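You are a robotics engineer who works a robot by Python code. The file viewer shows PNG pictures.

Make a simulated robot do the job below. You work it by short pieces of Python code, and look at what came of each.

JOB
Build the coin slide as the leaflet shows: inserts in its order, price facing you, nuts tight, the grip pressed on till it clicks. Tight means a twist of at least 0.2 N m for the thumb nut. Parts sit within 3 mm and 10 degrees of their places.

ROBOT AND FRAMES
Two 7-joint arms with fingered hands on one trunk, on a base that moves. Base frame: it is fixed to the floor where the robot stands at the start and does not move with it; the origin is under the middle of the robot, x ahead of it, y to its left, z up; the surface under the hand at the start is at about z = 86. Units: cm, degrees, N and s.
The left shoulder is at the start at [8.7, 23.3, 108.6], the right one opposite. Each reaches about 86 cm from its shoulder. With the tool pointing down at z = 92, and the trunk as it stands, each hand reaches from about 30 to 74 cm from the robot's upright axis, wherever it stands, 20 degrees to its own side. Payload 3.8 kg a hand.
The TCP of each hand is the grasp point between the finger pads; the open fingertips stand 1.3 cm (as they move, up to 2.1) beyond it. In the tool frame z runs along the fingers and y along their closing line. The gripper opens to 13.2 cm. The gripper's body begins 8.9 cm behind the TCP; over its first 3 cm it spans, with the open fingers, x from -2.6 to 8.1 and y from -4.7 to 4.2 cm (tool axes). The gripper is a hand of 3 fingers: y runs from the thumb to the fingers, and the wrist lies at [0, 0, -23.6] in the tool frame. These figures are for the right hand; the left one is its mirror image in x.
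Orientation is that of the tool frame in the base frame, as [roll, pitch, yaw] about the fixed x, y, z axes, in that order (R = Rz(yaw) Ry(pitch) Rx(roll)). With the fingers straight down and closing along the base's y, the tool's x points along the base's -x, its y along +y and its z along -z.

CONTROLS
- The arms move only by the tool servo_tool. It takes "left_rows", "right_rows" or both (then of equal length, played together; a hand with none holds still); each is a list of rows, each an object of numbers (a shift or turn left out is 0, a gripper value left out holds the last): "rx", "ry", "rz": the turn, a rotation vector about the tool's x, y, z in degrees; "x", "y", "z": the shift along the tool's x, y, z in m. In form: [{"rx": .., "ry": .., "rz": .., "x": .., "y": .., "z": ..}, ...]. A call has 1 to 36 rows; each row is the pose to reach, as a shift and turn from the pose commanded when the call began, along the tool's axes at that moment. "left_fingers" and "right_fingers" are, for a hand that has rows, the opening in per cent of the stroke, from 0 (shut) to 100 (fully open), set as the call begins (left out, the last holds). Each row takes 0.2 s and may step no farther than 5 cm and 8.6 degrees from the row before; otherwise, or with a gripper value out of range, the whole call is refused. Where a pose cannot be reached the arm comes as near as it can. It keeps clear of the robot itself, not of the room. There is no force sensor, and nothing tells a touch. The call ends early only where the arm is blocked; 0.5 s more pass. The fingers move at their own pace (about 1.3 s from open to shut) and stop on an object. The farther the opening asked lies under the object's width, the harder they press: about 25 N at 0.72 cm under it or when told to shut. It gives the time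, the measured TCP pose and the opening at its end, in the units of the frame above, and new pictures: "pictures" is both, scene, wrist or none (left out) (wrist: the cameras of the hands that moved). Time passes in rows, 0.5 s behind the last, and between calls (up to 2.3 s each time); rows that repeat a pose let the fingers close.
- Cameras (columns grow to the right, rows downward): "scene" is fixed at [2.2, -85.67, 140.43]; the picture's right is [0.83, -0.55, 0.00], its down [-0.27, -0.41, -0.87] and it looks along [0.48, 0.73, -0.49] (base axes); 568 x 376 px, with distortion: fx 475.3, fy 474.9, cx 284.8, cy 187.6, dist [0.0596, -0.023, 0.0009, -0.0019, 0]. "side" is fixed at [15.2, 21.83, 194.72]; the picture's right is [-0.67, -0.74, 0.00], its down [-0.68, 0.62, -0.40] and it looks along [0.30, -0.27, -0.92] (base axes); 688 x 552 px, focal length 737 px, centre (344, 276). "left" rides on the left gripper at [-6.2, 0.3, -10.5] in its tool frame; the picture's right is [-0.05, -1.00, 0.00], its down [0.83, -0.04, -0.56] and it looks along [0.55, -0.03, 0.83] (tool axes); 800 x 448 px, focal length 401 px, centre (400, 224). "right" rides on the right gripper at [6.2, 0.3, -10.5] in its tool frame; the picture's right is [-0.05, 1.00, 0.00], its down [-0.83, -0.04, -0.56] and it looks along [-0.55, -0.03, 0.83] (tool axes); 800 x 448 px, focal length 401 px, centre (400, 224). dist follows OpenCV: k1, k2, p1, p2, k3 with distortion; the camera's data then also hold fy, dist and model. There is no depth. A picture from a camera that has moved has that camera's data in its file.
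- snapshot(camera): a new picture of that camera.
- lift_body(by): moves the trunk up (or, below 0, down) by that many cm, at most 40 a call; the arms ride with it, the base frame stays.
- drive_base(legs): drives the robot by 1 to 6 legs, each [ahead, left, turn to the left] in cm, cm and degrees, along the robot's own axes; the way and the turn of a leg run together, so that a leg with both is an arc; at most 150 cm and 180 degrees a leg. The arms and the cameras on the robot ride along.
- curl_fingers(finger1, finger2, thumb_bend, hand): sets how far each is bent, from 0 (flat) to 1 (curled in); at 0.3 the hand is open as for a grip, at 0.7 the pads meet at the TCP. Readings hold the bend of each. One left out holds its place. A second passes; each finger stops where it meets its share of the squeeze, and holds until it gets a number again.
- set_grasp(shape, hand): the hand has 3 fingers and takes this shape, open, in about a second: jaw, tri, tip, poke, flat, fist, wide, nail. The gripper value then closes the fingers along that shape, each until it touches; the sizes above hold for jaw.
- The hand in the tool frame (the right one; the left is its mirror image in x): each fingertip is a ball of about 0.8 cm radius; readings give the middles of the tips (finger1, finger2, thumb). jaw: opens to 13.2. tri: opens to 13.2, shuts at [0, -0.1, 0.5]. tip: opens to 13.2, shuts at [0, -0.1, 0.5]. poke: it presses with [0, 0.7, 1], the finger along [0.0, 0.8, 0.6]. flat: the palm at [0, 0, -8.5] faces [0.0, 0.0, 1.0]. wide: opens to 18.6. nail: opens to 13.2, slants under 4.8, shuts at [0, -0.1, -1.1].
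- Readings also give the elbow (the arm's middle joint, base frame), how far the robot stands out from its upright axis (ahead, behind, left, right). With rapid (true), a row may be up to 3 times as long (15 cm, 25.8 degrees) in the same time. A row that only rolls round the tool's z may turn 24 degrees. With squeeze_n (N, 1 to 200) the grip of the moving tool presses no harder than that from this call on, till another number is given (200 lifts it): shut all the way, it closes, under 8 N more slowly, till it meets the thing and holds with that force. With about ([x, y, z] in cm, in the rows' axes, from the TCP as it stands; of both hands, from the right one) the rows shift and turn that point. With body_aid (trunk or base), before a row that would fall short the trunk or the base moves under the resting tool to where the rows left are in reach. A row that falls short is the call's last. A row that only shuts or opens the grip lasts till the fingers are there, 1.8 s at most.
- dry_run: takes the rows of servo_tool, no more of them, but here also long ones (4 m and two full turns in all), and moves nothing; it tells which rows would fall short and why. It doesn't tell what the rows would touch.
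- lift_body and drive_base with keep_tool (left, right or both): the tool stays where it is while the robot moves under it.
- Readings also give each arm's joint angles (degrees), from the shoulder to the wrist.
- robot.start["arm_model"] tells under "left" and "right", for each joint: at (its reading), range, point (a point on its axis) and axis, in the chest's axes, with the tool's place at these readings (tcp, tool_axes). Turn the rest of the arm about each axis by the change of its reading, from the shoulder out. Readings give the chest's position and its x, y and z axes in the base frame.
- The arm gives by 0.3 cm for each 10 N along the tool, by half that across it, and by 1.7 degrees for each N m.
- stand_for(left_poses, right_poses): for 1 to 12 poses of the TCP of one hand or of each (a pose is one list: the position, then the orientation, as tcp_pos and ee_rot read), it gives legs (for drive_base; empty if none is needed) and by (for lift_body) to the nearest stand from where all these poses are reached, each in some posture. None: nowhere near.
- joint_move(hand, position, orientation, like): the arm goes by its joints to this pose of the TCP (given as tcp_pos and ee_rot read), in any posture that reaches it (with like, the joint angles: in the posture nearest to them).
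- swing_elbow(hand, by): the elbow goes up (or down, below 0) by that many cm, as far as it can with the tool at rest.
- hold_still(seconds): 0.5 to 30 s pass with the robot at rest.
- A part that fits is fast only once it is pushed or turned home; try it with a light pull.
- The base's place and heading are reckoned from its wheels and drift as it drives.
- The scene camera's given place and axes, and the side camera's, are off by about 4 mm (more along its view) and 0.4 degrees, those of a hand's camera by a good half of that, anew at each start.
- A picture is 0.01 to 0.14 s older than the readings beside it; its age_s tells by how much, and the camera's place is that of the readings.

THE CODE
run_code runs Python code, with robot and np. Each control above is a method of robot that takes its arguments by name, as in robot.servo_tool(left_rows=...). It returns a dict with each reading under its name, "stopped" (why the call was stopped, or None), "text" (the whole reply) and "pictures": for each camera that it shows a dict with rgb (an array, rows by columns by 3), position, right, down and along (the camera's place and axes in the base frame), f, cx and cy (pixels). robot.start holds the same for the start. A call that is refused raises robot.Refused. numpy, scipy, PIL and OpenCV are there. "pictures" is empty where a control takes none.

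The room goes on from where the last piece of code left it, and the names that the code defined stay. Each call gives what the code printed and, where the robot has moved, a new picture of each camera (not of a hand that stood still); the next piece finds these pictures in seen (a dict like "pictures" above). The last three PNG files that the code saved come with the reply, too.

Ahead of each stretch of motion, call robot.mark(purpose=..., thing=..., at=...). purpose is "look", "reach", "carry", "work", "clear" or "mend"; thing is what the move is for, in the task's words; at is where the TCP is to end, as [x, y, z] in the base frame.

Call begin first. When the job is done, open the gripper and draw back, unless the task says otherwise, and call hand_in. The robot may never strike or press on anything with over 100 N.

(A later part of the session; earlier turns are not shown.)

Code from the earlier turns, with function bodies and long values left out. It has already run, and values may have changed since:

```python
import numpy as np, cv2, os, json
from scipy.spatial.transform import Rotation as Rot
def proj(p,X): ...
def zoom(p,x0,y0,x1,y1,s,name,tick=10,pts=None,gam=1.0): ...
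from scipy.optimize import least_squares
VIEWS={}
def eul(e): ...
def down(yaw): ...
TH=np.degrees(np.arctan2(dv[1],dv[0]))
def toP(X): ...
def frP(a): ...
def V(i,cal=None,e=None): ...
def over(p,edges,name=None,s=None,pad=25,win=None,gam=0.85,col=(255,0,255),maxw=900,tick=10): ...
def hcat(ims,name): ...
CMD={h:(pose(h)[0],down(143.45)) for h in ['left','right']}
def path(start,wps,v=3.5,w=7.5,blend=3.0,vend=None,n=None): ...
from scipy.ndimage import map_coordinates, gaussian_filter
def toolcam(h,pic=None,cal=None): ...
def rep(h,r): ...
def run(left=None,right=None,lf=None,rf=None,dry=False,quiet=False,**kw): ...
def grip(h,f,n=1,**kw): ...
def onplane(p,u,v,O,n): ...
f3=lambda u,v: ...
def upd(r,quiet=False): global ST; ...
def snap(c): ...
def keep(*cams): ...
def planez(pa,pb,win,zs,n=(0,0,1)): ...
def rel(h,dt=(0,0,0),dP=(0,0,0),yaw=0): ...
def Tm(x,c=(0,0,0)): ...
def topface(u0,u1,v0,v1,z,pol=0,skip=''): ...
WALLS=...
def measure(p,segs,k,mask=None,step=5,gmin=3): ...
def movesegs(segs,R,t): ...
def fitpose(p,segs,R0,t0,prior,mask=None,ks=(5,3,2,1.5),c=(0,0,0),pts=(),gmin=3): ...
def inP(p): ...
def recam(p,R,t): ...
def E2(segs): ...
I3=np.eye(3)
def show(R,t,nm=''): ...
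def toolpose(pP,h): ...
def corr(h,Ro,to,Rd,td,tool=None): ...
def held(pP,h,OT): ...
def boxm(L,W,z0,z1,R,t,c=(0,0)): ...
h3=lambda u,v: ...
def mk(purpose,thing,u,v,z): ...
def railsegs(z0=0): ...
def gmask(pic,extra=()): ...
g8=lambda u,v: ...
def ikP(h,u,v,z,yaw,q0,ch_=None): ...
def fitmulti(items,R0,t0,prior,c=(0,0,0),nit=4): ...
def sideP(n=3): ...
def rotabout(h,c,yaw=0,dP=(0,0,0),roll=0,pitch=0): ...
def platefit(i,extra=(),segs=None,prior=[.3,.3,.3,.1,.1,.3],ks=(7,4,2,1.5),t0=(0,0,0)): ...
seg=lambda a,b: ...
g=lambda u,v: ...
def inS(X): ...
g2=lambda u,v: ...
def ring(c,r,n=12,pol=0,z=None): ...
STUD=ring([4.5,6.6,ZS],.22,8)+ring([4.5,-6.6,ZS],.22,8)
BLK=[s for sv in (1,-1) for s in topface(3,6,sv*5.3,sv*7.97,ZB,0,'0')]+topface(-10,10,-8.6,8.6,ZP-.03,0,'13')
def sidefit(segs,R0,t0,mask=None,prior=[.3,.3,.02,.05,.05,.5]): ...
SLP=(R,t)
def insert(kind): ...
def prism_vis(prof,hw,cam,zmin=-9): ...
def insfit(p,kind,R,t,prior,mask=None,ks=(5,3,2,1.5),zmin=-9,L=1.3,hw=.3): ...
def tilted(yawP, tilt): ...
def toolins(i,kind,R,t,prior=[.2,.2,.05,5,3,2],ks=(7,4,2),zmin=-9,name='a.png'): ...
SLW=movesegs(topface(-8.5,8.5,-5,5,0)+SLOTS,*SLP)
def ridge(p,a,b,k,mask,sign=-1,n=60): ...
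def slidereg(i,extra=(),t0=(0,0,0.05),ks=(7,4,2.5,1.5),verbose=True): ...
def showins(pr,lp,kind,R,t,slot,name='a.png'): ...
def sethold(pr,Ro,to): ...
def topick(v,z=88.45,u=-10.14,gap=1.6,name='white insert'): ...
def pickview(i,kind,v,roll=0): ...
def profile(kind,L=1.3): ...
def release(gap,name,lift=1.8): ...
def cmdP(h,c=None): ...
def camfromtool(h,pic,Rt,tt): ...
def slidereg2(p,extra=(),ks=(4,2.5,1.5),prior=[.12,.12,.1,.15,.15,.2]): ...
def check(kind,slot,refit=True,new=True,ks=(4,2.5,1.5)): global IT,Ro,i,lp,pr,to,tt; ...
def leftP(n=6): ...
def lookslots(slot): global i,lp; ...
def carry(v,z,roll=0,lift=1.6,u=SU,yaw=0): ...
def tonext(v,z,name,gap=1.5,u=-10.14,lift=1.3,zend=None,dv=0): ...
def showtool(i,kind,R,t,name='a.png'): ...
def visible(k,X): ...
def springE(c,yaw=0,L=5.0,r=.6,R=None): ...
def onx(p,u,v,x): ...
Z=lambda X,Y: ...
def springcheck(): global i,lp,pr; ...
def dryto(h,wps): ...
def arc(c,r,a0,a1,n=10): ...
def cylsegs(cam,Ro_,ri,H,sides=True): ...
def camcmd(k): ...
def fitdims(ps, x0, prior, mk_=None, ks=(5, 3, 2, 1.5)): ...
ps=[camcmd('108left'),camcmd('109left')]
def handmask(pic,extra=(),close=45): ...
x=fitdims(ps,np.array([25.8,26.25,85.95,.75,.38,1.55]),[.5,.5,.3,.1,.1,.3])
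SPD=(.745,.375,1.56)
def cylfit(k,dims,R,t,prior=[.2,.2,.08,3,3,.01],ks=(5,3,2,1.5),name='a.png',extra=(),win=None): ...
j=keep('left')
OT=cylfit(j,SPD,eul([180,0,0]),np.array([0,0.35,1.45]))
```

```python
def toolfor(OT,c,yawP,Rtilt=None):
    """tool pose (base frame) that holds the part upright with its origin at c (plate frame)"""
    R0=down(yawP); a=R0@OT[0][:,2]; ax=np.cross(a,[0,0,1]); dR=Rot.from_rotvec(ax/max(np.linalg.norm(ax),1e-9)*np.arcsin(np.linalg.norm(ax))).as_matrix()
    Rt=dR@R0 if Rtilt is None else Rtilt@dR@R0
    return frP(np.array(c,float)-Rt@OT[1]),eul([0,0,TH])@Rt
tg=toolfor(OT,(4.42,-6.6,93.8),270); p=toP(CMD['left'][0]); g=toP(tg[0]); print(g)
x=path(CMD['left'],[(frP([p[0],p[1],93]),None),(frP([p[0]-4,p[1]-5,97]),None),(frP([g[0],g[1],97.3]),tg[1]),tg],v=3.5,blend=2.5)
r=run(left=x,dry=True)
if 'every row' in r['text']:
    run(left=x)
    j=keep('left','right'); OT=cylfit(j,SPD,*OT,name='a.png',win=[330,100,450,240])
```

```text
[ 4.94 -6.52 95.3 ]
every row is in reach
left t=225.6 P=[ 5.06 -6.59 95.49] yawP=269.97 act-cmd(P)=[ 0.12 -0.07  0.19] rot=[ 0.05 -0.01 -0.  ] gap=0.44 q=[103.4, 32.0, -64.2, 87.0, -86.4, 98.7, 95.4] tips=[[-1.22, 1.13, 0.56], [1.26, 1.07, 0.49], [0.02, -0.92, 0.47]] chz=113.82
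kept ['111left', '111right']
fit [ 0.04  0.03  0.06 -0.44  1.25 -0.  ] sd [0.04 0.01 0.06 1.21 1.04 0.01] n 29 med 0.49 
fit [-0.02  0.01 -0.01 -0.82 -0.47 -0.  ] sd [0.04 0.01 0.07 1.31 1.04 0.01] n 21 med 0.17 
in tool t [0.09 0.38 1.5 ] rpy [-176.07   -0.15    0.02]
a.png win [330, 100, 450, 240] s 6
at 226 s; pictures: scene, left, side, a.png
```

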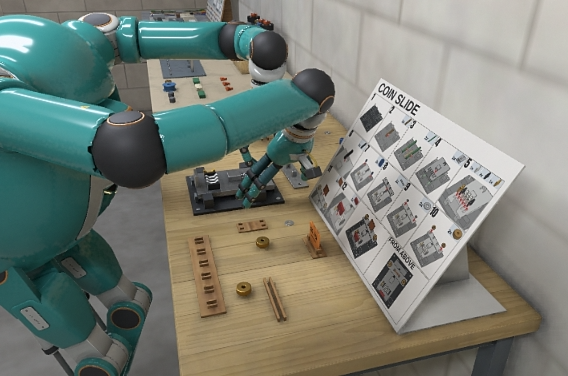

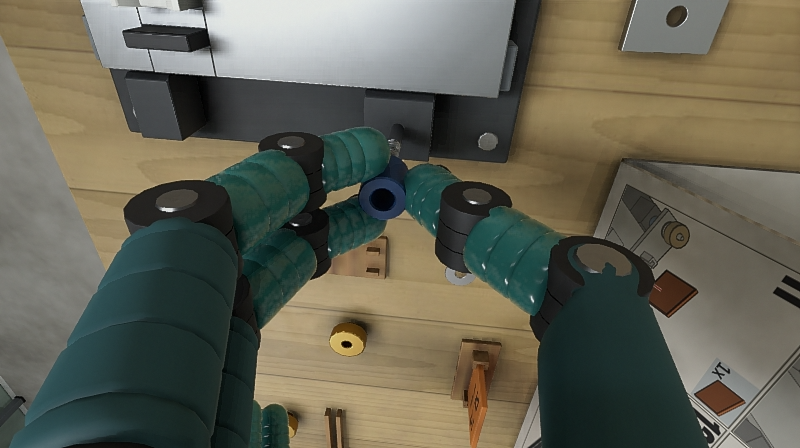

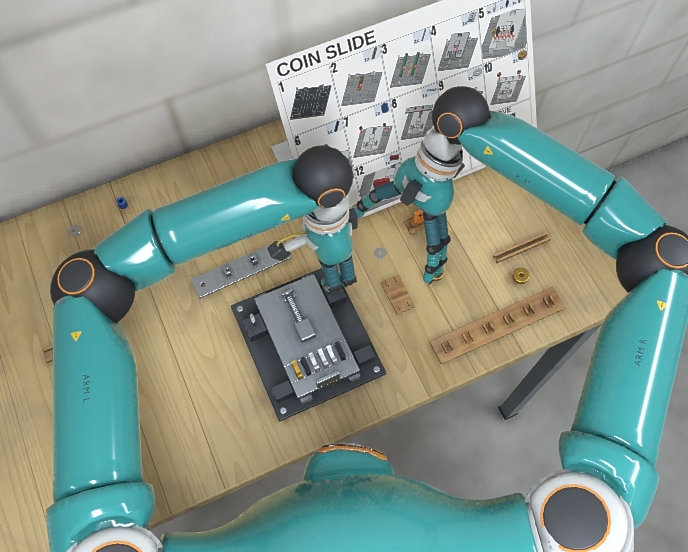

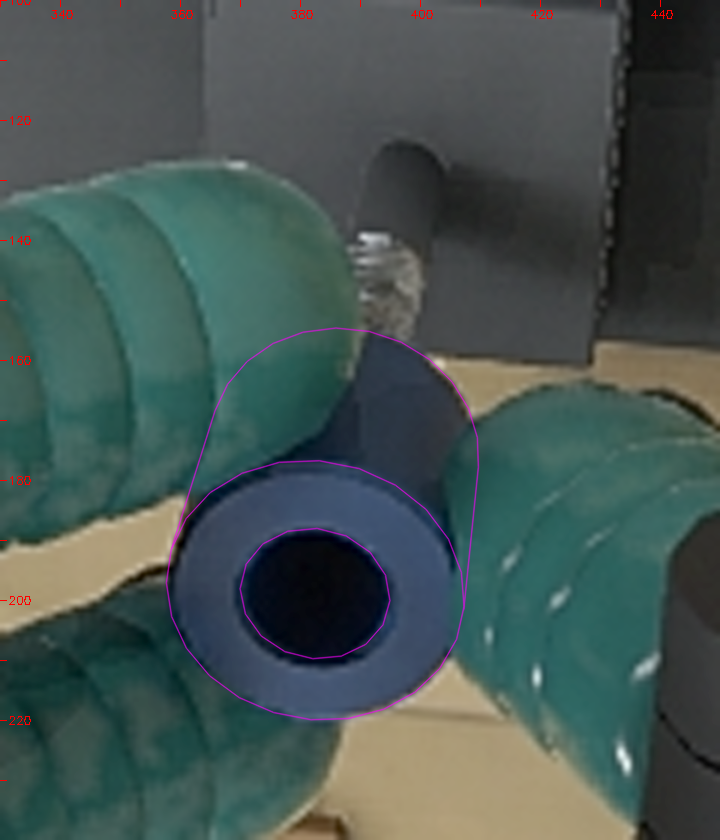

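```python
def avg(cam,n=6):
    p=snap(cam); q=dict(p); q['rgb']=np.mean([p['rgb'].astype(float)]+[snap(cam)['rgb'].astype(float) for _ in range(n-1)],0).astype(np.uint8); return q
pr=camfromtool('right',avg('right'),*toolpose(inP(V('111right')),'right')); pl=camfromtool('left',avg('left'),*toolpose(inP(V('111left')),'left'))
print(len(WALLS),len(BLK),len(STUD),[ (np.round(s[0],2).tolist(),np.round(s[1],2).tolist()) for s in WALLS][:30]); print([(s[0].tolist(),s[1].tolist()) for s in BLK][:14])
over(pr,E2(WALLS)+E2(BLK)+E2(STUD)+E2(SLW),'a.png',win=[240,120,600,380],s=3.5,gam=.7)
over(pl,E2(WALLS)+E2(BLK)+E2(STUD)+E2(SLW),'b.png',win=[80,0,560,240],s=2.8,gam=.7)
```

```text
48 8 16 [([1.2, 3.88, 87.15], [7.58, 3.88, 87.15]), ([7.58, 4.13, 87.15], [1.2, 4.13, 87.15]), ([1.2, 4.13, 87.15], [1.2, 3.88, 87.15]), ([1.2, 2.52, 87.15], [7.58, 2.52, 87.15]), ([7.58, 2.27, 87.15], [1.2, 2.27, 87.15]), ([1.2, 2.27, 87.15], [1.2, 2.52, 87.15]), ([7.83, 2.52, 87.15], [7.83, 3.88, 87.15]), ([7.58, 3.88, 87.15], [7.58, 2.52, 87.15]), ([-1.2, 3.88, 87.15], [-7.58, 3.88, 87.15]), ([-7.58, 4.13, 87.15], [-1.2, 4.13, 87.15]), ([-1.2, 4.13, 87.15], [-1.2, 3.88, 87.15]), ([-1.2, 2.52, 87.15], [-7.58, 2.52, 87.15]), ([-7.58, 2.27, 87.15], [-1.2, 2.27, 87.15]), ([-1.2, 2.27, 87.15], [-1.2, 2.52, 87.15]), ([-7.83, 2.52, 87.15], [-7.83, 3.88, 87.15]), ([-7.58, 3.88, 87.15], [-7.58, 2.52, 87.15]), ([1.2, 0.88, 87.15], [4.58, 0.88, 87.15]), ([4.58, 1.13, 87.15], [1.2, 1.13, 87.15]), ([1.2, 1.13, 87.15], [1.2, 0.88, 87.15]), ([1.2, -0.88, 87.15], [4.58, -0.88, 87.15]), ([4.58, -1.13, 87.15], [1.2, -1.13, 87.15]), ([1.2, -1.13, 87.15], [1.2, -0.88, 87.15]), ([4.83, -0.88, 87.15], [4.83, 0.88, 87.15]), ([4.58, 0.88, 87.15], [4.58, -0.88, 87.15]), ([-1.2, 0.88, 87.15], [-4.58, 0.88, 87.15]), ([-4.58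, 1.13, 87.15], [-1.2, 1.13, 87.15]), ([-1.2, 1.13, 87.15], [-1.2, 0.88, 87.15]), ([-1.2, -0.88, 87.15], [-4.58, -0.88, 87.15]), ([-4.58, -1.13, 87.15], [-1.2, -1.13, 87.15]), ([-1.2, -1.13, 87.15], [-1.2, -0.88, 87.15])]
[([6.0, 5.3, 89.05], [6.0, 7.97, 89.05]), ([6.0, 7.97, 89.05], [3.0, 7.97, 89.05]), ([3.0, 7.97, 89.05], [3.0, 5.3, 89.05]), ([6.0, -5.3, 89.05], [6.0, -7.97, 89.05]), ([6.0, -7.97, 89.05], [3.0, -7.97, 89.05]), ([3.0, -7.97, 89.05], [3.0, -5.3, 89.05]), ([-10.0, -8.6, 86.82], [10.0, -8.6, 86.82]), ([10.0, 8.6, 86.82], [-10.0, 8.6, 86.82])]
a.png win [240, 120, 600, 380] s 3.5
b.png win [80, 0, 560, 240] s 2.8
at 226 s; pictures: a.png, b.png
```

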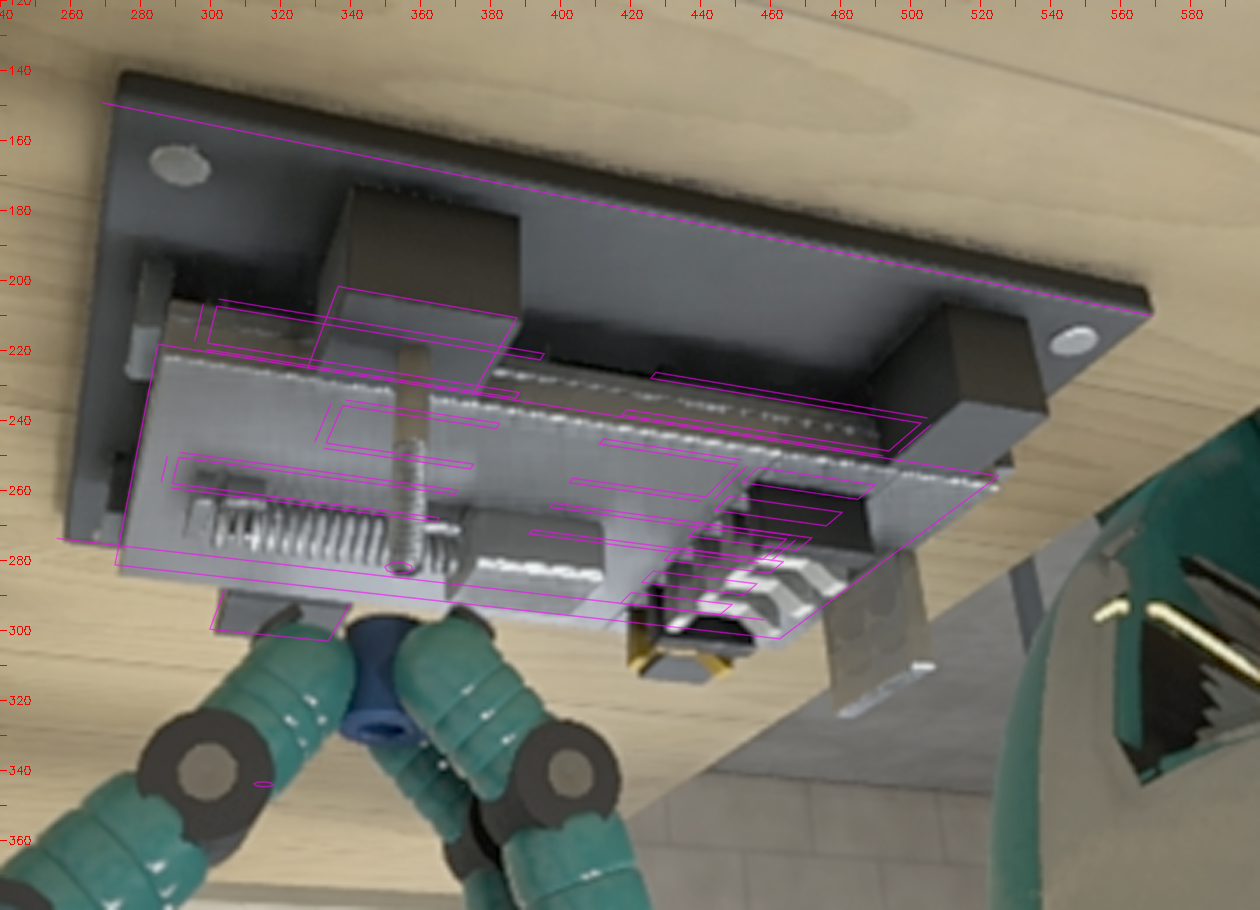

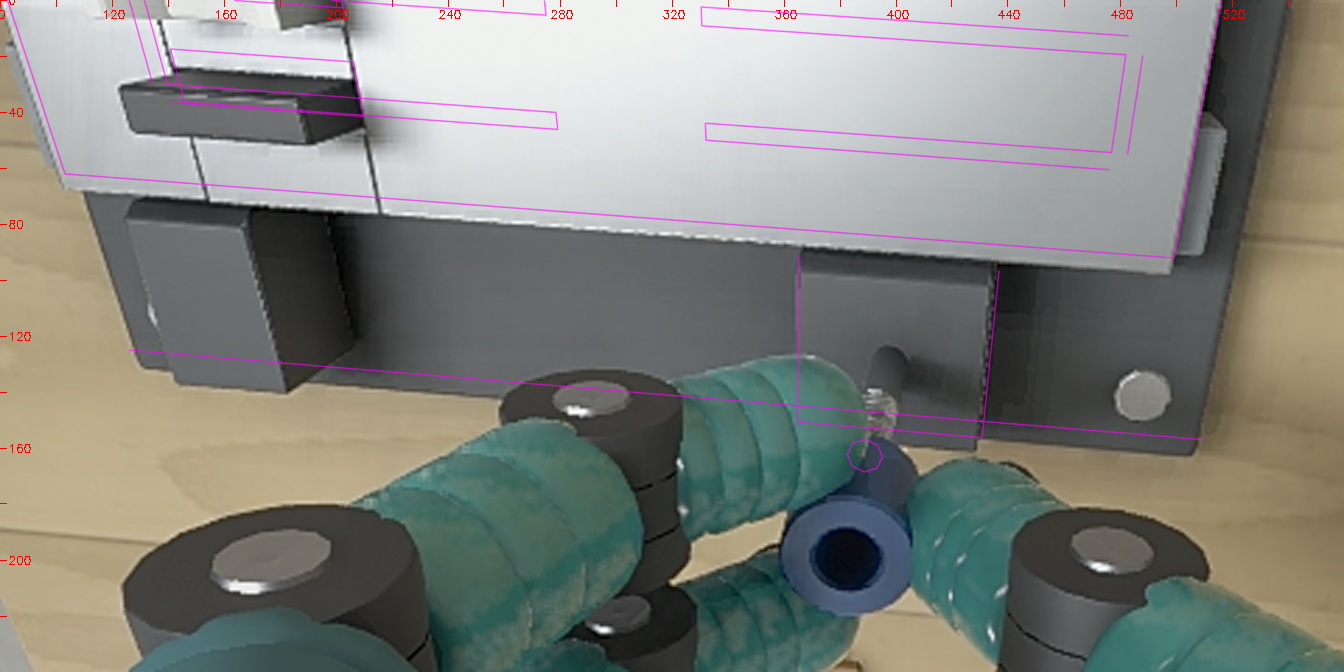

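```python
def studsegs(cam,v,z0=89.15,z1=93.1,r=.3,tip=False):
    c=np.array([4.5,v,0.]); d=cam-c; a=np.arctan2(d[1],d[0]); h=np.arccos(r/np.hypot(*d[:2])); S=[]
    for s in(-1,1):
        e=c+r*np.array([np.cos(a+s*h),np.sin(a+s*h),0]); S.append(seg(e+[0,0,z0],e+[0,0,z1]))
    if z0<89.2: S+=arc(c+[0,0,89.05],r,np.degrees(a-h),np.degrees(a+h),4)
    if tip: S+=arc(c+[0,0,93.15],r,np.degrees(a+h),np.degrees(a-h)+360,4)
    return S
def regsegs(p,z0=(89.15,89.15)):
    cam=p['position']; S=[s[:2] for s in movesegs(topface(-8.5,8.5,-5,5,0,0,'1'),*SLP)]
    for s in(-1,1):
        S+=[seg((6,s*5.3,89.05),(6,s*7.97,89.05)),seg((6,s*7.97,89.05),(3,s*7.97,89.05)),seg((3,s*7.97,89.05),(3,s*5.3,89.05))]
        S+=studsegs(cam,s*6.6,z0[s>0],tip=True)*2
    S+=[seg((-10,-8.6,86.82),(10,-8.6,86.82)),seg((-10,8.6,86.82),(10,8.6,86.82))]
    return S
def darkhand(p,grow=9):
    m=handmask(p,close=45); return cv2.dilate(m.astype(np.uint8),np.ones((grow,grow),np.uint8))>0
def bluemask(p):
    g=gaussian_filter(p['rgb'].astype(float),(1,1,0)); m=((g[...,2]-g[...,0])>18)&((g[...,2]-g[...,1])>10)
    return cv2.dilate(cv2.morphologyEx(m.astype(np.uint8),cv2.MORPH_CLOSE,np.ones((25,25),np.uint8)),np.ones((5,5),np.uint8))>0
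def register(p,c,extra=(),segs=None,prior=[.2,.2,.2,.3,.3,.3],ks=(7,4,2.5,1.5),mask=None):
    m=darkhand(p,5)|bluemask(p)
    if mask is not None: m|=mask
    mm=m.astype(np.uint8)
    for poly in extra: cv2.fillPoly(mm,[np.array(poly,np.int32)],1)
    R,t,e=fitpose(p,segs or regsegs(p),I3,np.zeros(3),prior,mm>0,ks=ks,c=c); return recam(p,R,t)
LFM=[[(0,448),(120,185),(255,128),(325,128),(370,200),(370,448)],[(435,175),(520,175),(660,240),(720,448),(435,448)]]
pr=register(pr,(4.5,-6.6,91),extra=[[(250,290),(420,290),(420,448),(200,448)]]); pl=register(pl,(4.5,-6.6,91),extra=LFM)
hcat([over(pr,regsegs(pr),win=[270,190,420,350],s=4.5,gam=.7),over(pl,regsegs(pl),win=[340,70,510,230],s=4.5,gam=.7)],'a.png')
```

```text
fit [ 0.2  -1.45  1.09 -1.17 -1.85 -2.79] sd [0.02 0.06 0.05 0.13 0.13 0.2 ] n 181 med 0.33 
fit [-0.04 -0.15  0.14 -1.62 -0.01  0.02] sd [0.01 0.01 0.04 0.19 0.2  0.07] n 132 med 0.25
at 226 s; pictures: a.png
```

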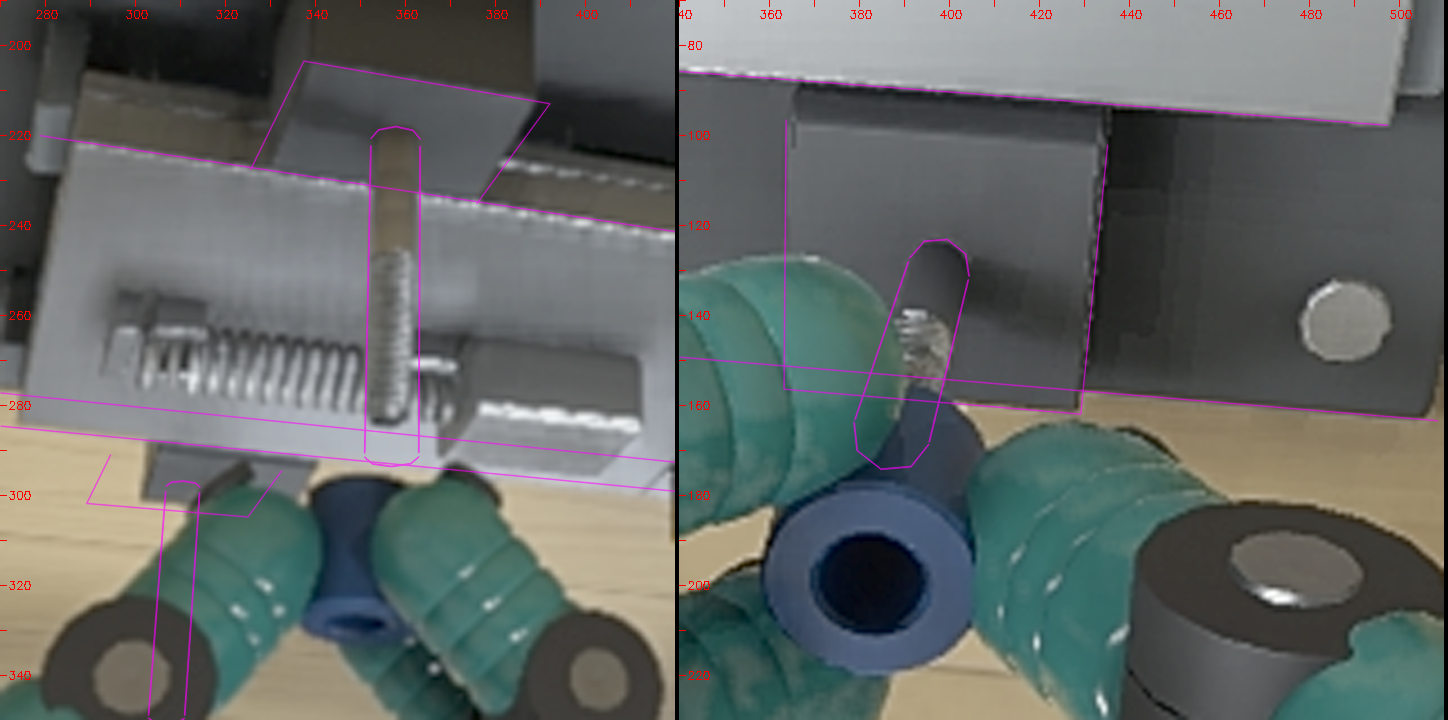

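```python
pr0=camfromtool('right',pr,*toolpose(inP(V('111right')),'right'))
Rs,ts_=SLP; sl=lambda u,v:Rs@[u,v,0]+ts_
pts=[((6,-8,89.05),338,204),((3,-8,89.05),388.3,212.3),((4.5,-6.6,89.05),358,220.5),(sl(8.5,-5),287.1,221.7),(sl(-8.5,-5),525.1,259.1),(sl(8.5,5),274.6,284),((6,8,89.05),301.4,300.6)]
R,t,e=fitpose(pr0,[],I3,np.zeros(3),[.08,.08,.08,.12,.12,.12],pts=pts,ks=(2,),c=(4.5,-6.6,91)); pr=recam(pr0,R,t)
def regsegsR(p,z0=(89.15,89.15)):
    cam=p['position']; S=[seg(sl(8.5,-5),sl(-8.5,-5)),seg(sl(8.5,-5),sl(8.5,5)),seg(sl(8.5,5),sl(2,5))]
    for s in(-1,1):
        S+=[seg((6,s*5.9,89.05),(6,s*7.97,89.05)),seg((6,s*7.97,89.05),(3,s*7.97,89.05)),seg((3,s*7.97,89.05),(3,s*5.9,89.05))]
        S+=studsegs(cam,s*6.6,z0[s>0],tip=True)*2
    return S+[seg((-9,-8.6,86.82),(9,-8.6,86.82))]
pr=register(pr,(4.5,-6.6,91),extra=[[(308,292),(420,290),(420,448),(200,448),(280,310)]],segs=regsegsR(pr),ks=(2,1.5),prior=[.05,.05,.05,.1,.1,.1])
over(pr,regsegsR(pr),'a.png',win=[270,190,420,350],s=6,gam=.7)
```

```text
fit [-0.12  0.22  0.02  0.15  0.2   0.11] sd [0.01 0.03 0.02 0.07 0.07 0.05] n 0 med 0.00 ptres [ 0.01  0.25  0.35  0.8  -0.12  0.53 -0.23 -0.94  0.24 -0.89 -0.16 -0.91 -0.17  0.91]
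fit [ 0.09 -0.56  0.33  0.18  0.14  0.01] sd [0.01 0.07 0.05 0.16 0.1  0.09] n 147 med 0.23 
a.png win [270, 190, 420, 350] s 6
at 226 s; pictures: a.png
```

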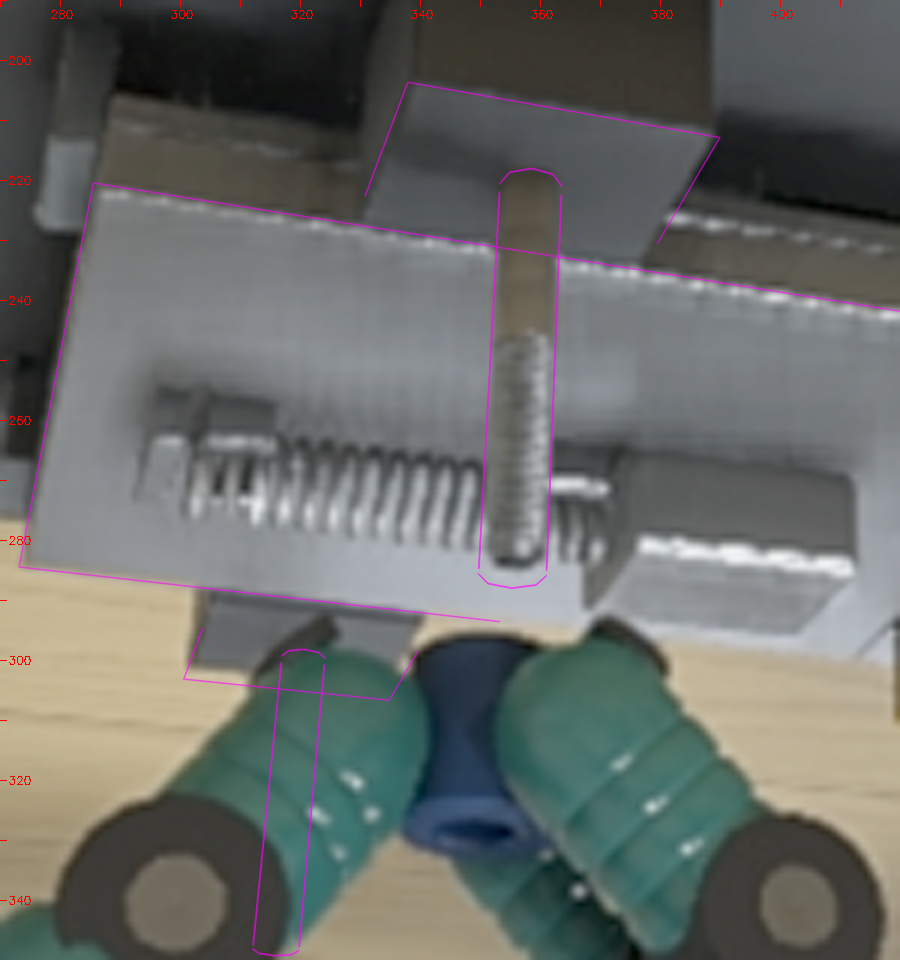

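```python
def fit2(items,R0,t0,prior,c=(0,0,0),ks=(3,2,1.5),pts=(),verbose=True,step=4):
    """items: (p,segs or fn(R,t,p),mask,sigma). Robust data, quadratic prior."""
    x=np.zeros(6); prior=np.array(prior,float)
    def RT(x):
        R,t=Tm(x,c); return R0@R,R0@t+t0
    for k in ks:
        R,t=RT(x); M=[]
        for p,S,mask,sg in items:
            S=S(R.T@(p['position']-t)) if callable(S) else S
            ok,e,n,X=measure(p,movesegs(S,R,t),k,mask,step=step); M.append((p,(X[ok]-t)@R,e[ok],n[ok],sg))
        def data(x):
            R,t=RT(x); return np.concatenate([((proj(p,Xm@R.T+t)-e)*n).sum(1)/sg for p,Xm,e,n,sg in M if len(Xm)]+[np.zeros(0)])
        def rest(x):
            R,t=RT(x); return np.concatenate([x/prior]+[(proj(p,R@np.array(X_,float)+t)[0]-[u,v])/sg for p,X_,u,v,sg in pts])
        for it in range(4):
            d=data(x); sc=2.5 if (k>3 and it<2) else 1.0; w=1/np.sqrt(1+(d/sc)**2)
            s=least_squares(lambda y:np.r_[data(y)*w,rest(y)],x); x=s.x
    if verbose: print('fit2',x,'sd',np.sqrt(np.diag(np.linalg.inv(s.jac.T@s.jac))),'n',[len(m[1]) for m in M],'med %.2f'%(np.median(np.abs(data(x))) if len(d) else 0))
    return RT(x)
def mkmask(p,extra=(),blue=True):
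    m=darkhand(p,5)
    if blue: m|=bluemask(p)
    mm=m.astype(np.uint8)
    for poly in extra: cv2.fillPoly(mm,[np.array(poly,np.int32)],1)
    return mm>0
RFM=[[(308,292),(420,290),(420,448),(200,448),(280,310)]]
R,t=fit2([(pr0,studsegs(pr0['position'],-6.6,89.3,93.0),mkmask(pr0,RFM),.8)],I3,np.zeros(3),[.15,.15,.15,.2,.2,.2],c=(4.5,-6.6,91),pts=[(pr0,X,u,v,.4) for X,u,v in pts],ks=(3,2,1.5)); pr=recam(pr0,R,t); RP=dict(pr)
a=over(pr,regsegsR(pr),win=[290,195,400,345],s=6,gam=.7)
pl0=camfromtool('left',pl,*toolpose(inP(V('111left')),'left'))
def regsegsL(p,v,z0=89.15):
    s=np.sign(v); S=[seg(sl(8.5,5*s),sl(-8.5,5*s)),seg(sl(8.5,-5),sl(8.5,5)),seg((6,s*5.3,89.05),(6,s*7.97,89.05)),seg((6,s*7.97,89.05),(3,s*7.97,89.05)),seg((3,s*7.97,89.05),(3,s*5.3,89.05))]
    return S+studsegs(p['position'],v,z0)*3+[seg((6.5,s*8.6,86.82),(9.3,s*8.6,86.82)),seg((-5,s*8.6,86.82),(2.5,s*8.6,86.82))]
R,t=fit2([(pl0,regsegsL(pl0,-6.6),mkmask(pl0,LFM),1.0)],I3,np.zeros(3),[.15,.15,.15,.25,.25,.25],c=(4.5,-6.6,91),ks=(7,4,2.5,1.5)); pl=recam(pl0,R,t)
Rt,tt=toolpose(pl,'left'); Ro,to=Rt@OT[0],Rt@OT[1]+tt; show(Ro,to,'spacer by left')
SE=lambda p,R,t:movesegs(cylsegs(R.T@(p['position']-t),*SPD),R,t)
hcat([over(pr,regsegsR(pr)+SE(pr,Ro,to),win=[290,195,400,345],s=6,gam=.7),over(pl,regsegsL(pl,-6.6)+SE(pl,Ro,to),win=[345,80,455,230],s=6,gam=.7)],'a.png')
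```

```text
fit2 [-0.13  0.23  0.01  0.16  0.18  0.08] sd [0.01 0.04 0.03 0.11 0.11 0.08] n [22] med 0.66
fit2 [-0.04 -0.18  0.18 -0.37 -0.1  -0.02] sd [0.01 0.02 0.05 0.21 0.21 0.08] n [146] med 0.24
spacer by left t [ 4.6  -6.5  93.86] rpy [ -1.31   1.17 -90.04]
at 226 s; pictures: a.png
```

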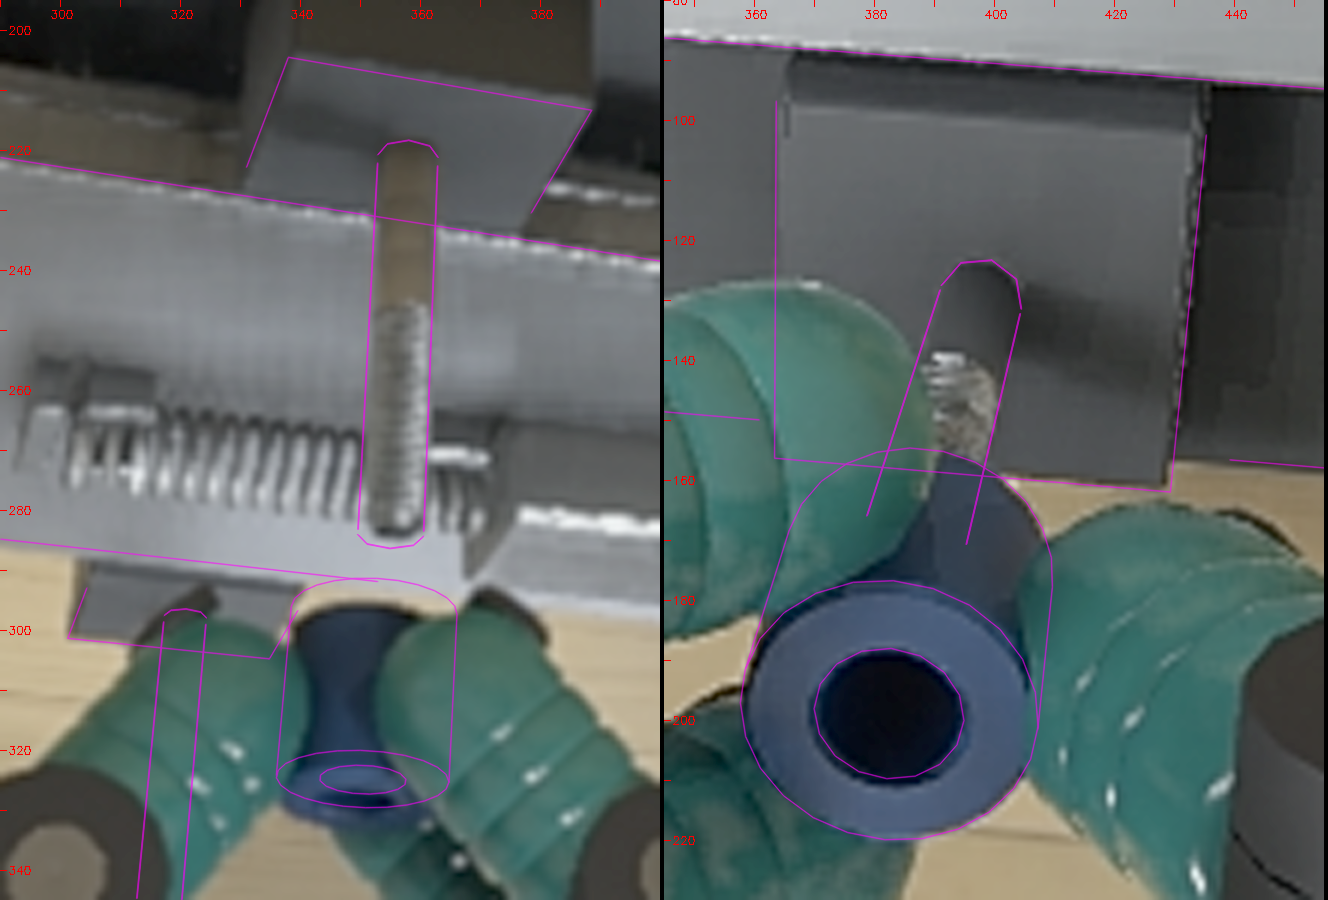

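```python
def partjoint(pl,pr,dims,Ro,to,prior=[.2,.2,.2,1.5,1.5,.01],ks=(6,3,2,1.5),h='left'):
    f=lambda cam:cylsegs(cam,*dims)
    R,t=fit2([(pl,f,handmask(pl,close=5),1.0),(pr,f,handmask(pr,close=5),0.8)],Ro,to,prior,c=(0,0,dims[2]/2),ks=ks,step=3)
    print('part',t,'axis',np.degrees(R[:2,2])); return R,t
Ro,to=partjoint(pl,pr,SPD,Ro,to+[0,.1,.2])
hcat([over(pr,regsegsR(pr)+SE(pr,Ro,to),win=[310,245,390,345],s=8,gam=.7),over(pl,regsegsL(pl,-6.6)+SE(pl,Ro,to),win=[345,115,425,225],s=7,gam=.7)],'a.png')
```

```text
fit2 [ 0.01 -0.01 -0.02 -1.04  0.05 -0.  ] sd [0.01 0.01 0.01 0.97 0.78 0.01] n [31, 24] med 0.47
part [ 4.57 -6.41 94.03] axis [ 2.35 -1.22]
at 226 s; pictures: a.png
```

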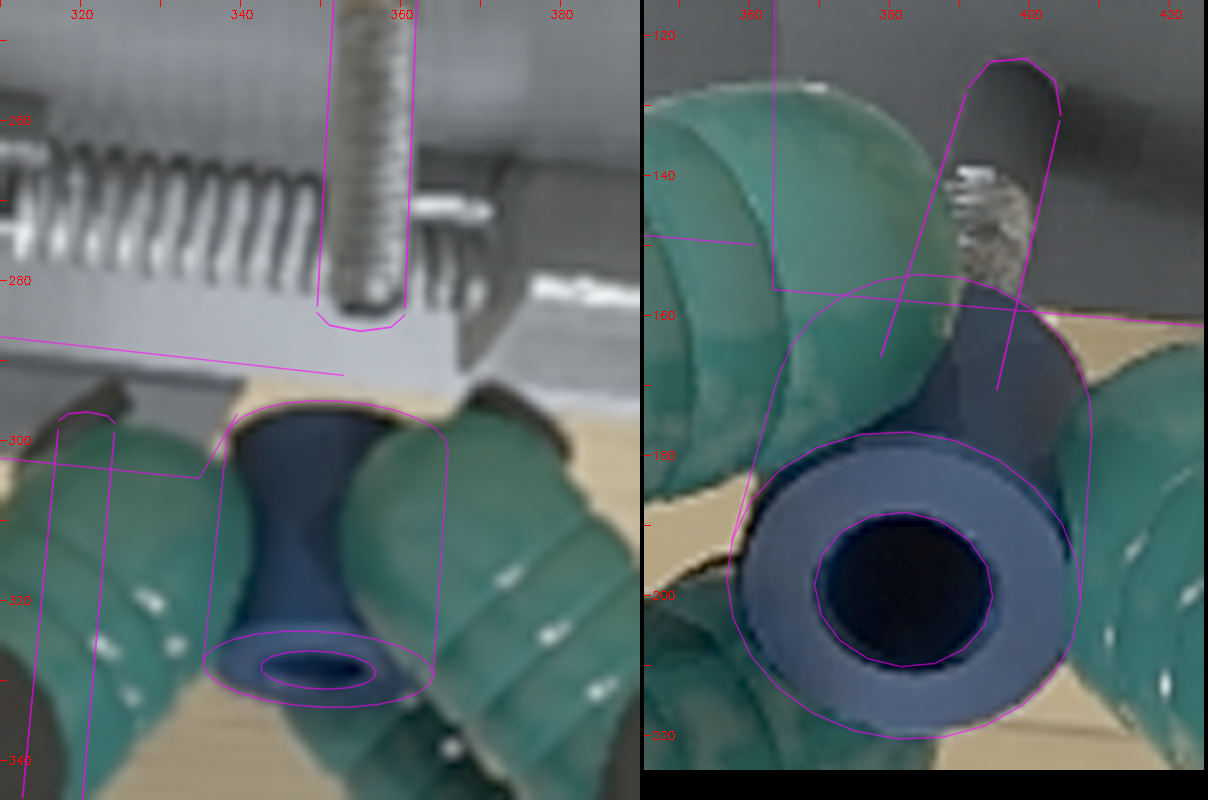

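```python
SPD=(.70,.35,1.5)
Ro,to=partjoint(pl,pr,SPD,Ro,to,ks=(3,2,1.5))
def upright(Ro,frac=1.0):
    a=Ro[:,2]; ax=np.cross(a,[0,0,1]); return Rot.from_rotvec(ax*frac).as_matrix()@Ro
Rt,tt=toolpose(pl,'left'); OT=(Rt.T@Ro,Rt.T@(to-tt)); show(*OT,'in tool'); LOFF=(Rt@cmdP('left')[0].T,tt-cmdP('left')[1]); print(LOFF[1])
run(left=path(CMD['left'],[corr('left',Ro,to,upright(Ro,.7),(4.5,-6.6,93.3),tt)],v=0.5))
def studcheck(v,dims,z0=89.15,ks=(5,3,2,1.5),rfm=None,showit=True,lfm=None):
    global pl,pr,Ro,to,tt,LOFF
    Rc,tc=cmdP('left'); pl0=camfromtool('left',avg('left',3),LOFF[0]@Rc,tc+LOFF[1])
    R,t=fit2([(pl0,regsegsL(pl0,v,z0),mkmask(pl0,lfm or LFM),1.0)],I3,np.zeros(3),[.12,.12,.1,.15,.15,.15],c=(4.5,v,91),ks=ks); pl=recam(pl0,R,t)
    pr0=dict(RP); pr0['rgb']=avg('right',5)['rgb']
    c=proj(pr0,[4.5,v,93.0])[0]; s=1 if v<0 else .7
    poly=[[(c[0]-55*s,c[1]-4),(c[0]+65*s,c[1]-4),(c[0]+120,448),(c[0]-150,448)]]
    R,t=fit2([(pr0,regsegsR(pr0),mkmask(pr0,rfm or poly),1.0)],I3,np.zeros(3),[.04,.04,.04,.05,.05,.05],c=(4.5,v,91),ks=(2.5,1.5)); pr=recam(pr0,R,t)
    Rt,tt=toolpose(pl,'left'); Ro,to=partjoint(pl,pr,dims,Rt@OT[0],Rt@OT[1]+tt,prior=[.12,.12,.12,1,1,.01],ks=(4,2,1.5)); LOFF=(Rt@Rc.T,tt-tc); print('tool-cmd',LOFF[1])
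    E=lambda p:movesegs(cylsegs(Ro.T@(p['position']-to),*dims),Ro,to); c=proj(pr,to)[0].astype(int); w=int(40*s)
    hcat([over(pr,studsegs(pr['position'],v,tip=True)+E(pr),win=[c[0]-w,c[1]-w,c[0]+w,c[1]+w+8],s=int(8/s),gam=.7),over(pl,regsegsL(pl,v)+E(pl),win=[340,115,440,230],s=6,gam=.7)],'a.png')
studcheck(-6.6,SPD)
```

```text
fit2 [-0.02  0.02  0.01  1.19  1.71 -0.  ] sd [0.01 0.01 0.01 0.93 0.82 0.01] n [24, 25] med 0.45
part [ 4.61 -6.37 94.04] axis [ 1.15 -2.93]
in tool t [-0.04  0.38  1.31] rpy [-175.92   -1.91   -0.09]
[0.17 0.09 0.01]
left t=226.5 P=[ 4.96 -6.55 94.68] yawP=269.91 act-cmd(P)=[0.14 0.16 0.11] rot=[ 0.01 -0.13  0.04] gap=0.3 q=[102.0, 33.0, -64.1, 89.5, -87.9, 96.5, 96.2] tips=[[-1.22, 1.13, 0.56], [1.17, 1.0, 0.52], [0.02, -1.0, 0.51]] chz=113.82
fit2 [ 0.01 -0.04  0.12 -0.18 -0.02  0.02] sd [0.01 0.01 0.04 0.13 0.14 0.06] n [153] med 0.24
fit2 [-0.03  0.02  0.04  0.01 -0.   -0.01] sd [0.01 0.03 0.02 0.05 0.05 0.05] n [120] med 0.17
fit2 [-0.01  0.05  0.04 -0.37 -0.22  0.  ] sd [0.01 0.01 0.01 0.83 0.68 0.01] n [24, 22] med 0.52
part [ 4.54 -6.56 93.22] axis [ 0.74 -0.84]
tool-cmd [ 0.16  0.12 -0.11]
at 227 s; pictures: scene, left, side, a.png
```

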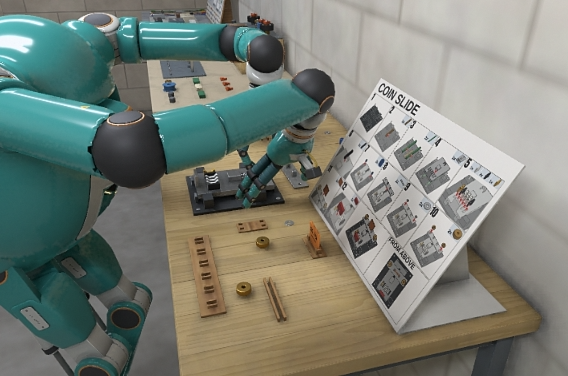

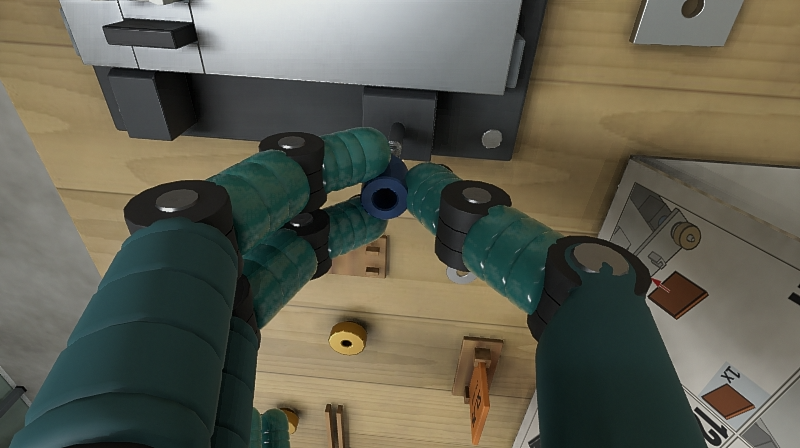

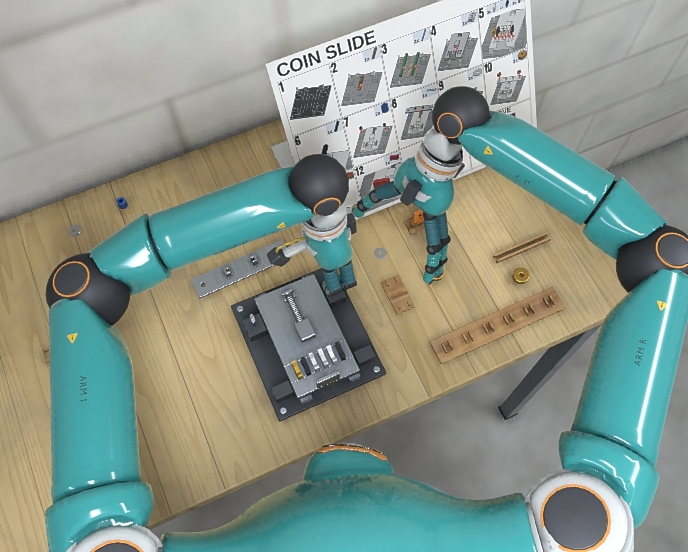

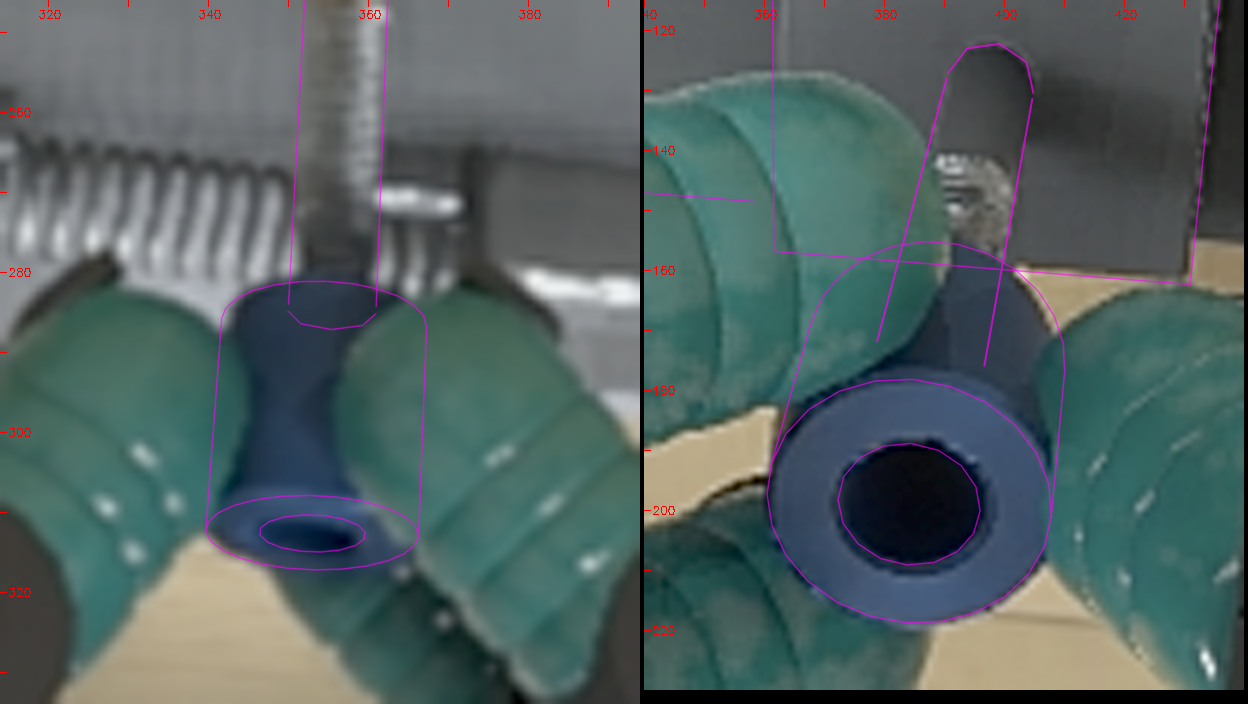

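```python
run(left=[rel('left',dP=(-0.05,-0.05,0)),rel('left',dP=(-0.05,-0.05,-0.15)),rel('left',dP=(-0.05,-0.05,-0.32)),rel('left',dP=(-0.05,-0.05,-0.5))])
studcheck(-6.6,SPD)
```

```text
left t=227.6 P=[ 4.86 -6.55 94.11] yawP=269.95 act-cmd(P)=[0.09 0.21 0.04] rot=[-0.05 -0.05  0.01] gap=0.3 q=[101.7, 32.8, -64.4, 89.3, -88.3, 96.1, 96.1] tips=[[-1.22, 1.13, 0.56], [1.17, 1.0, 0.52], [0.02, -1.0, 0.51]] chz=113.82
fit2 [-0.05  0.05  0.04 -0.17  0.   -0.01] sd [0.01 0.01 0.04 0.13 0.14 0.06] n [144] med 0.23
fit2 [-0.03  0.01  0.04  0.01 -0.   -0.01] sd [0.01 0.03 0.02 0.05 0.05 0.05] n [119] med 0.14
fit2 [-0.02  0.04  0.06 -0.32  0.05  0.  ] sd [0.01 0.01 0.01 0.82 0.71 0.01] n [26, 21] med 0.52
part [ 4.53 -6.65 92.7 ] axis [ 0.68 -1.28]
tool-cmd [ 0.21  0.06 -0.15]
at 228 s; pictures: scene, left, side, a.png
```

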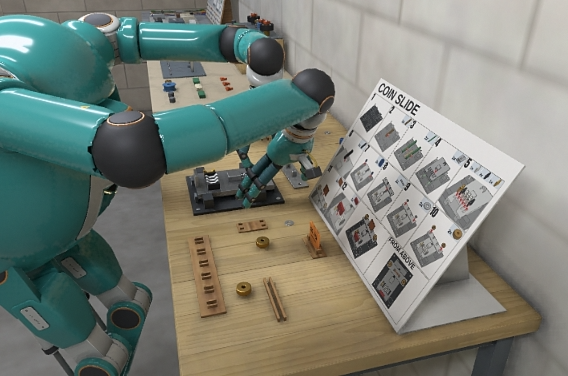

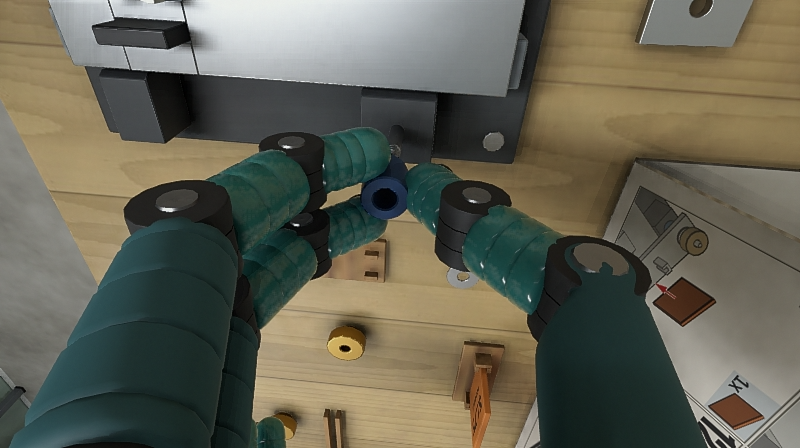

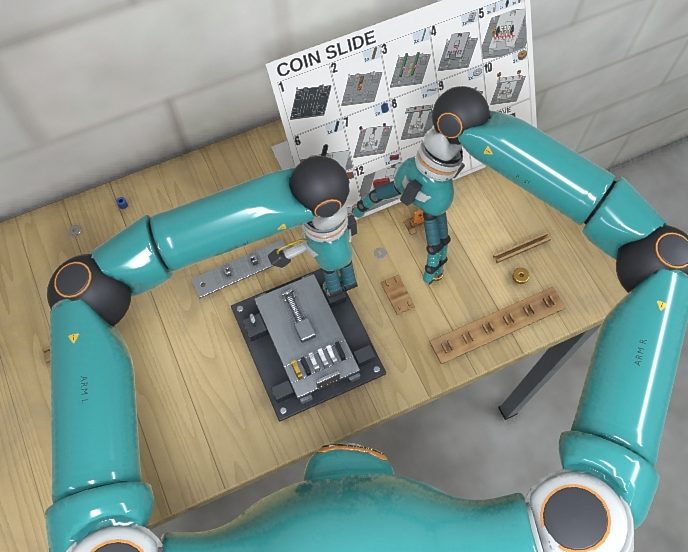

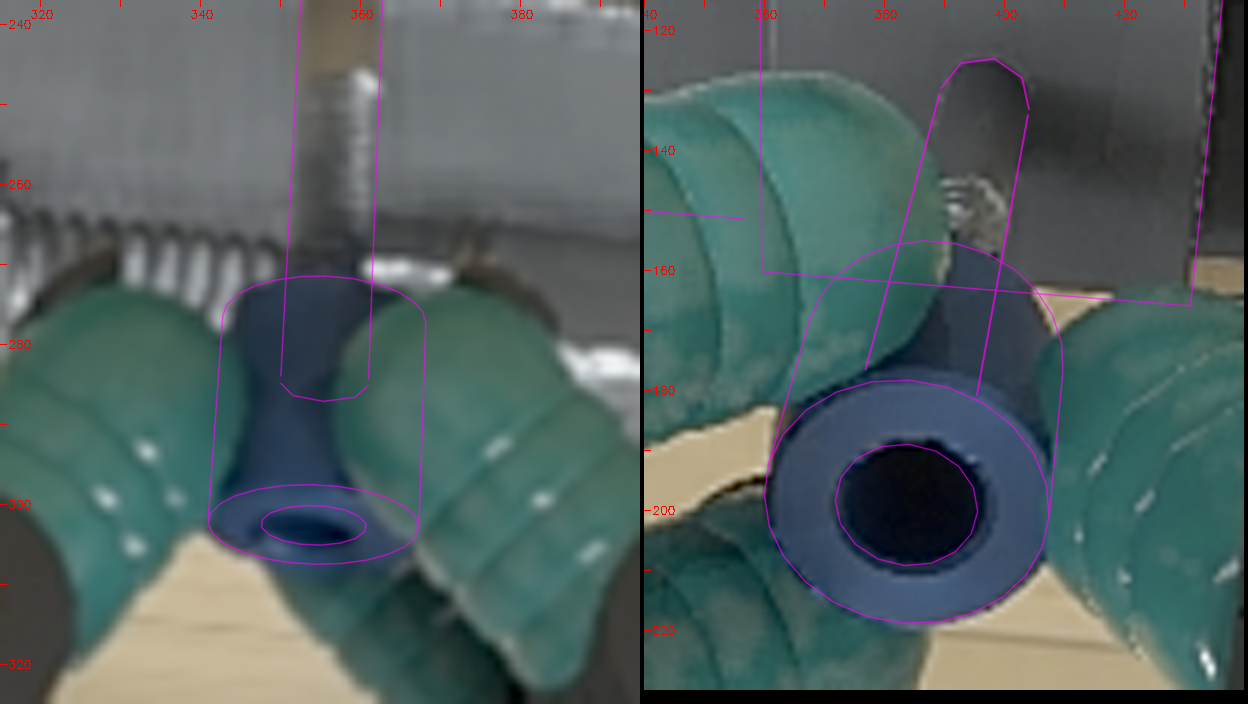

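```python
run(left=path(CMD['left'],[(rel('left',dP=(-0.02,0.04,-0.6))[0],None),rel('left',dP=(-0.02,0.04,-3.35))],v=0.7))
j=keep('left'); pr=dict(RP); pr['rgb']=avg('right',3)['rgb']
hcat([over(pr,movesegs(cylsegs(pr['position']-[4.5,-6.6,89.05],*SPD),I3,np.array([4.5,-6.6,89.05])),win=[300,190,420,300],s=6,gam=.7),zoom(VIEWS[j]['pic'],330,120,450,240,5.5,None,gam=.7)],'a.png')
```

```text
left t=229.5 P=[ 4.76 -6.67 90.76] yawP=269.93 act-cmd(P)=[0.02 0.05 0.04] rot=[-0.13 -0.16  0.02] gap=0.39 q=[98.8, 32.1, -66.4, 89.6, -91.1, 93.4, 95.8] tips=[[-1.22, 1.13, 0.56], [1.17, 1.0, 0.52], [0.0, -0.89, 0.42]] chz=113.82
kept ['112left']
at 229 s; pictures: scene, left, side, a.png
```

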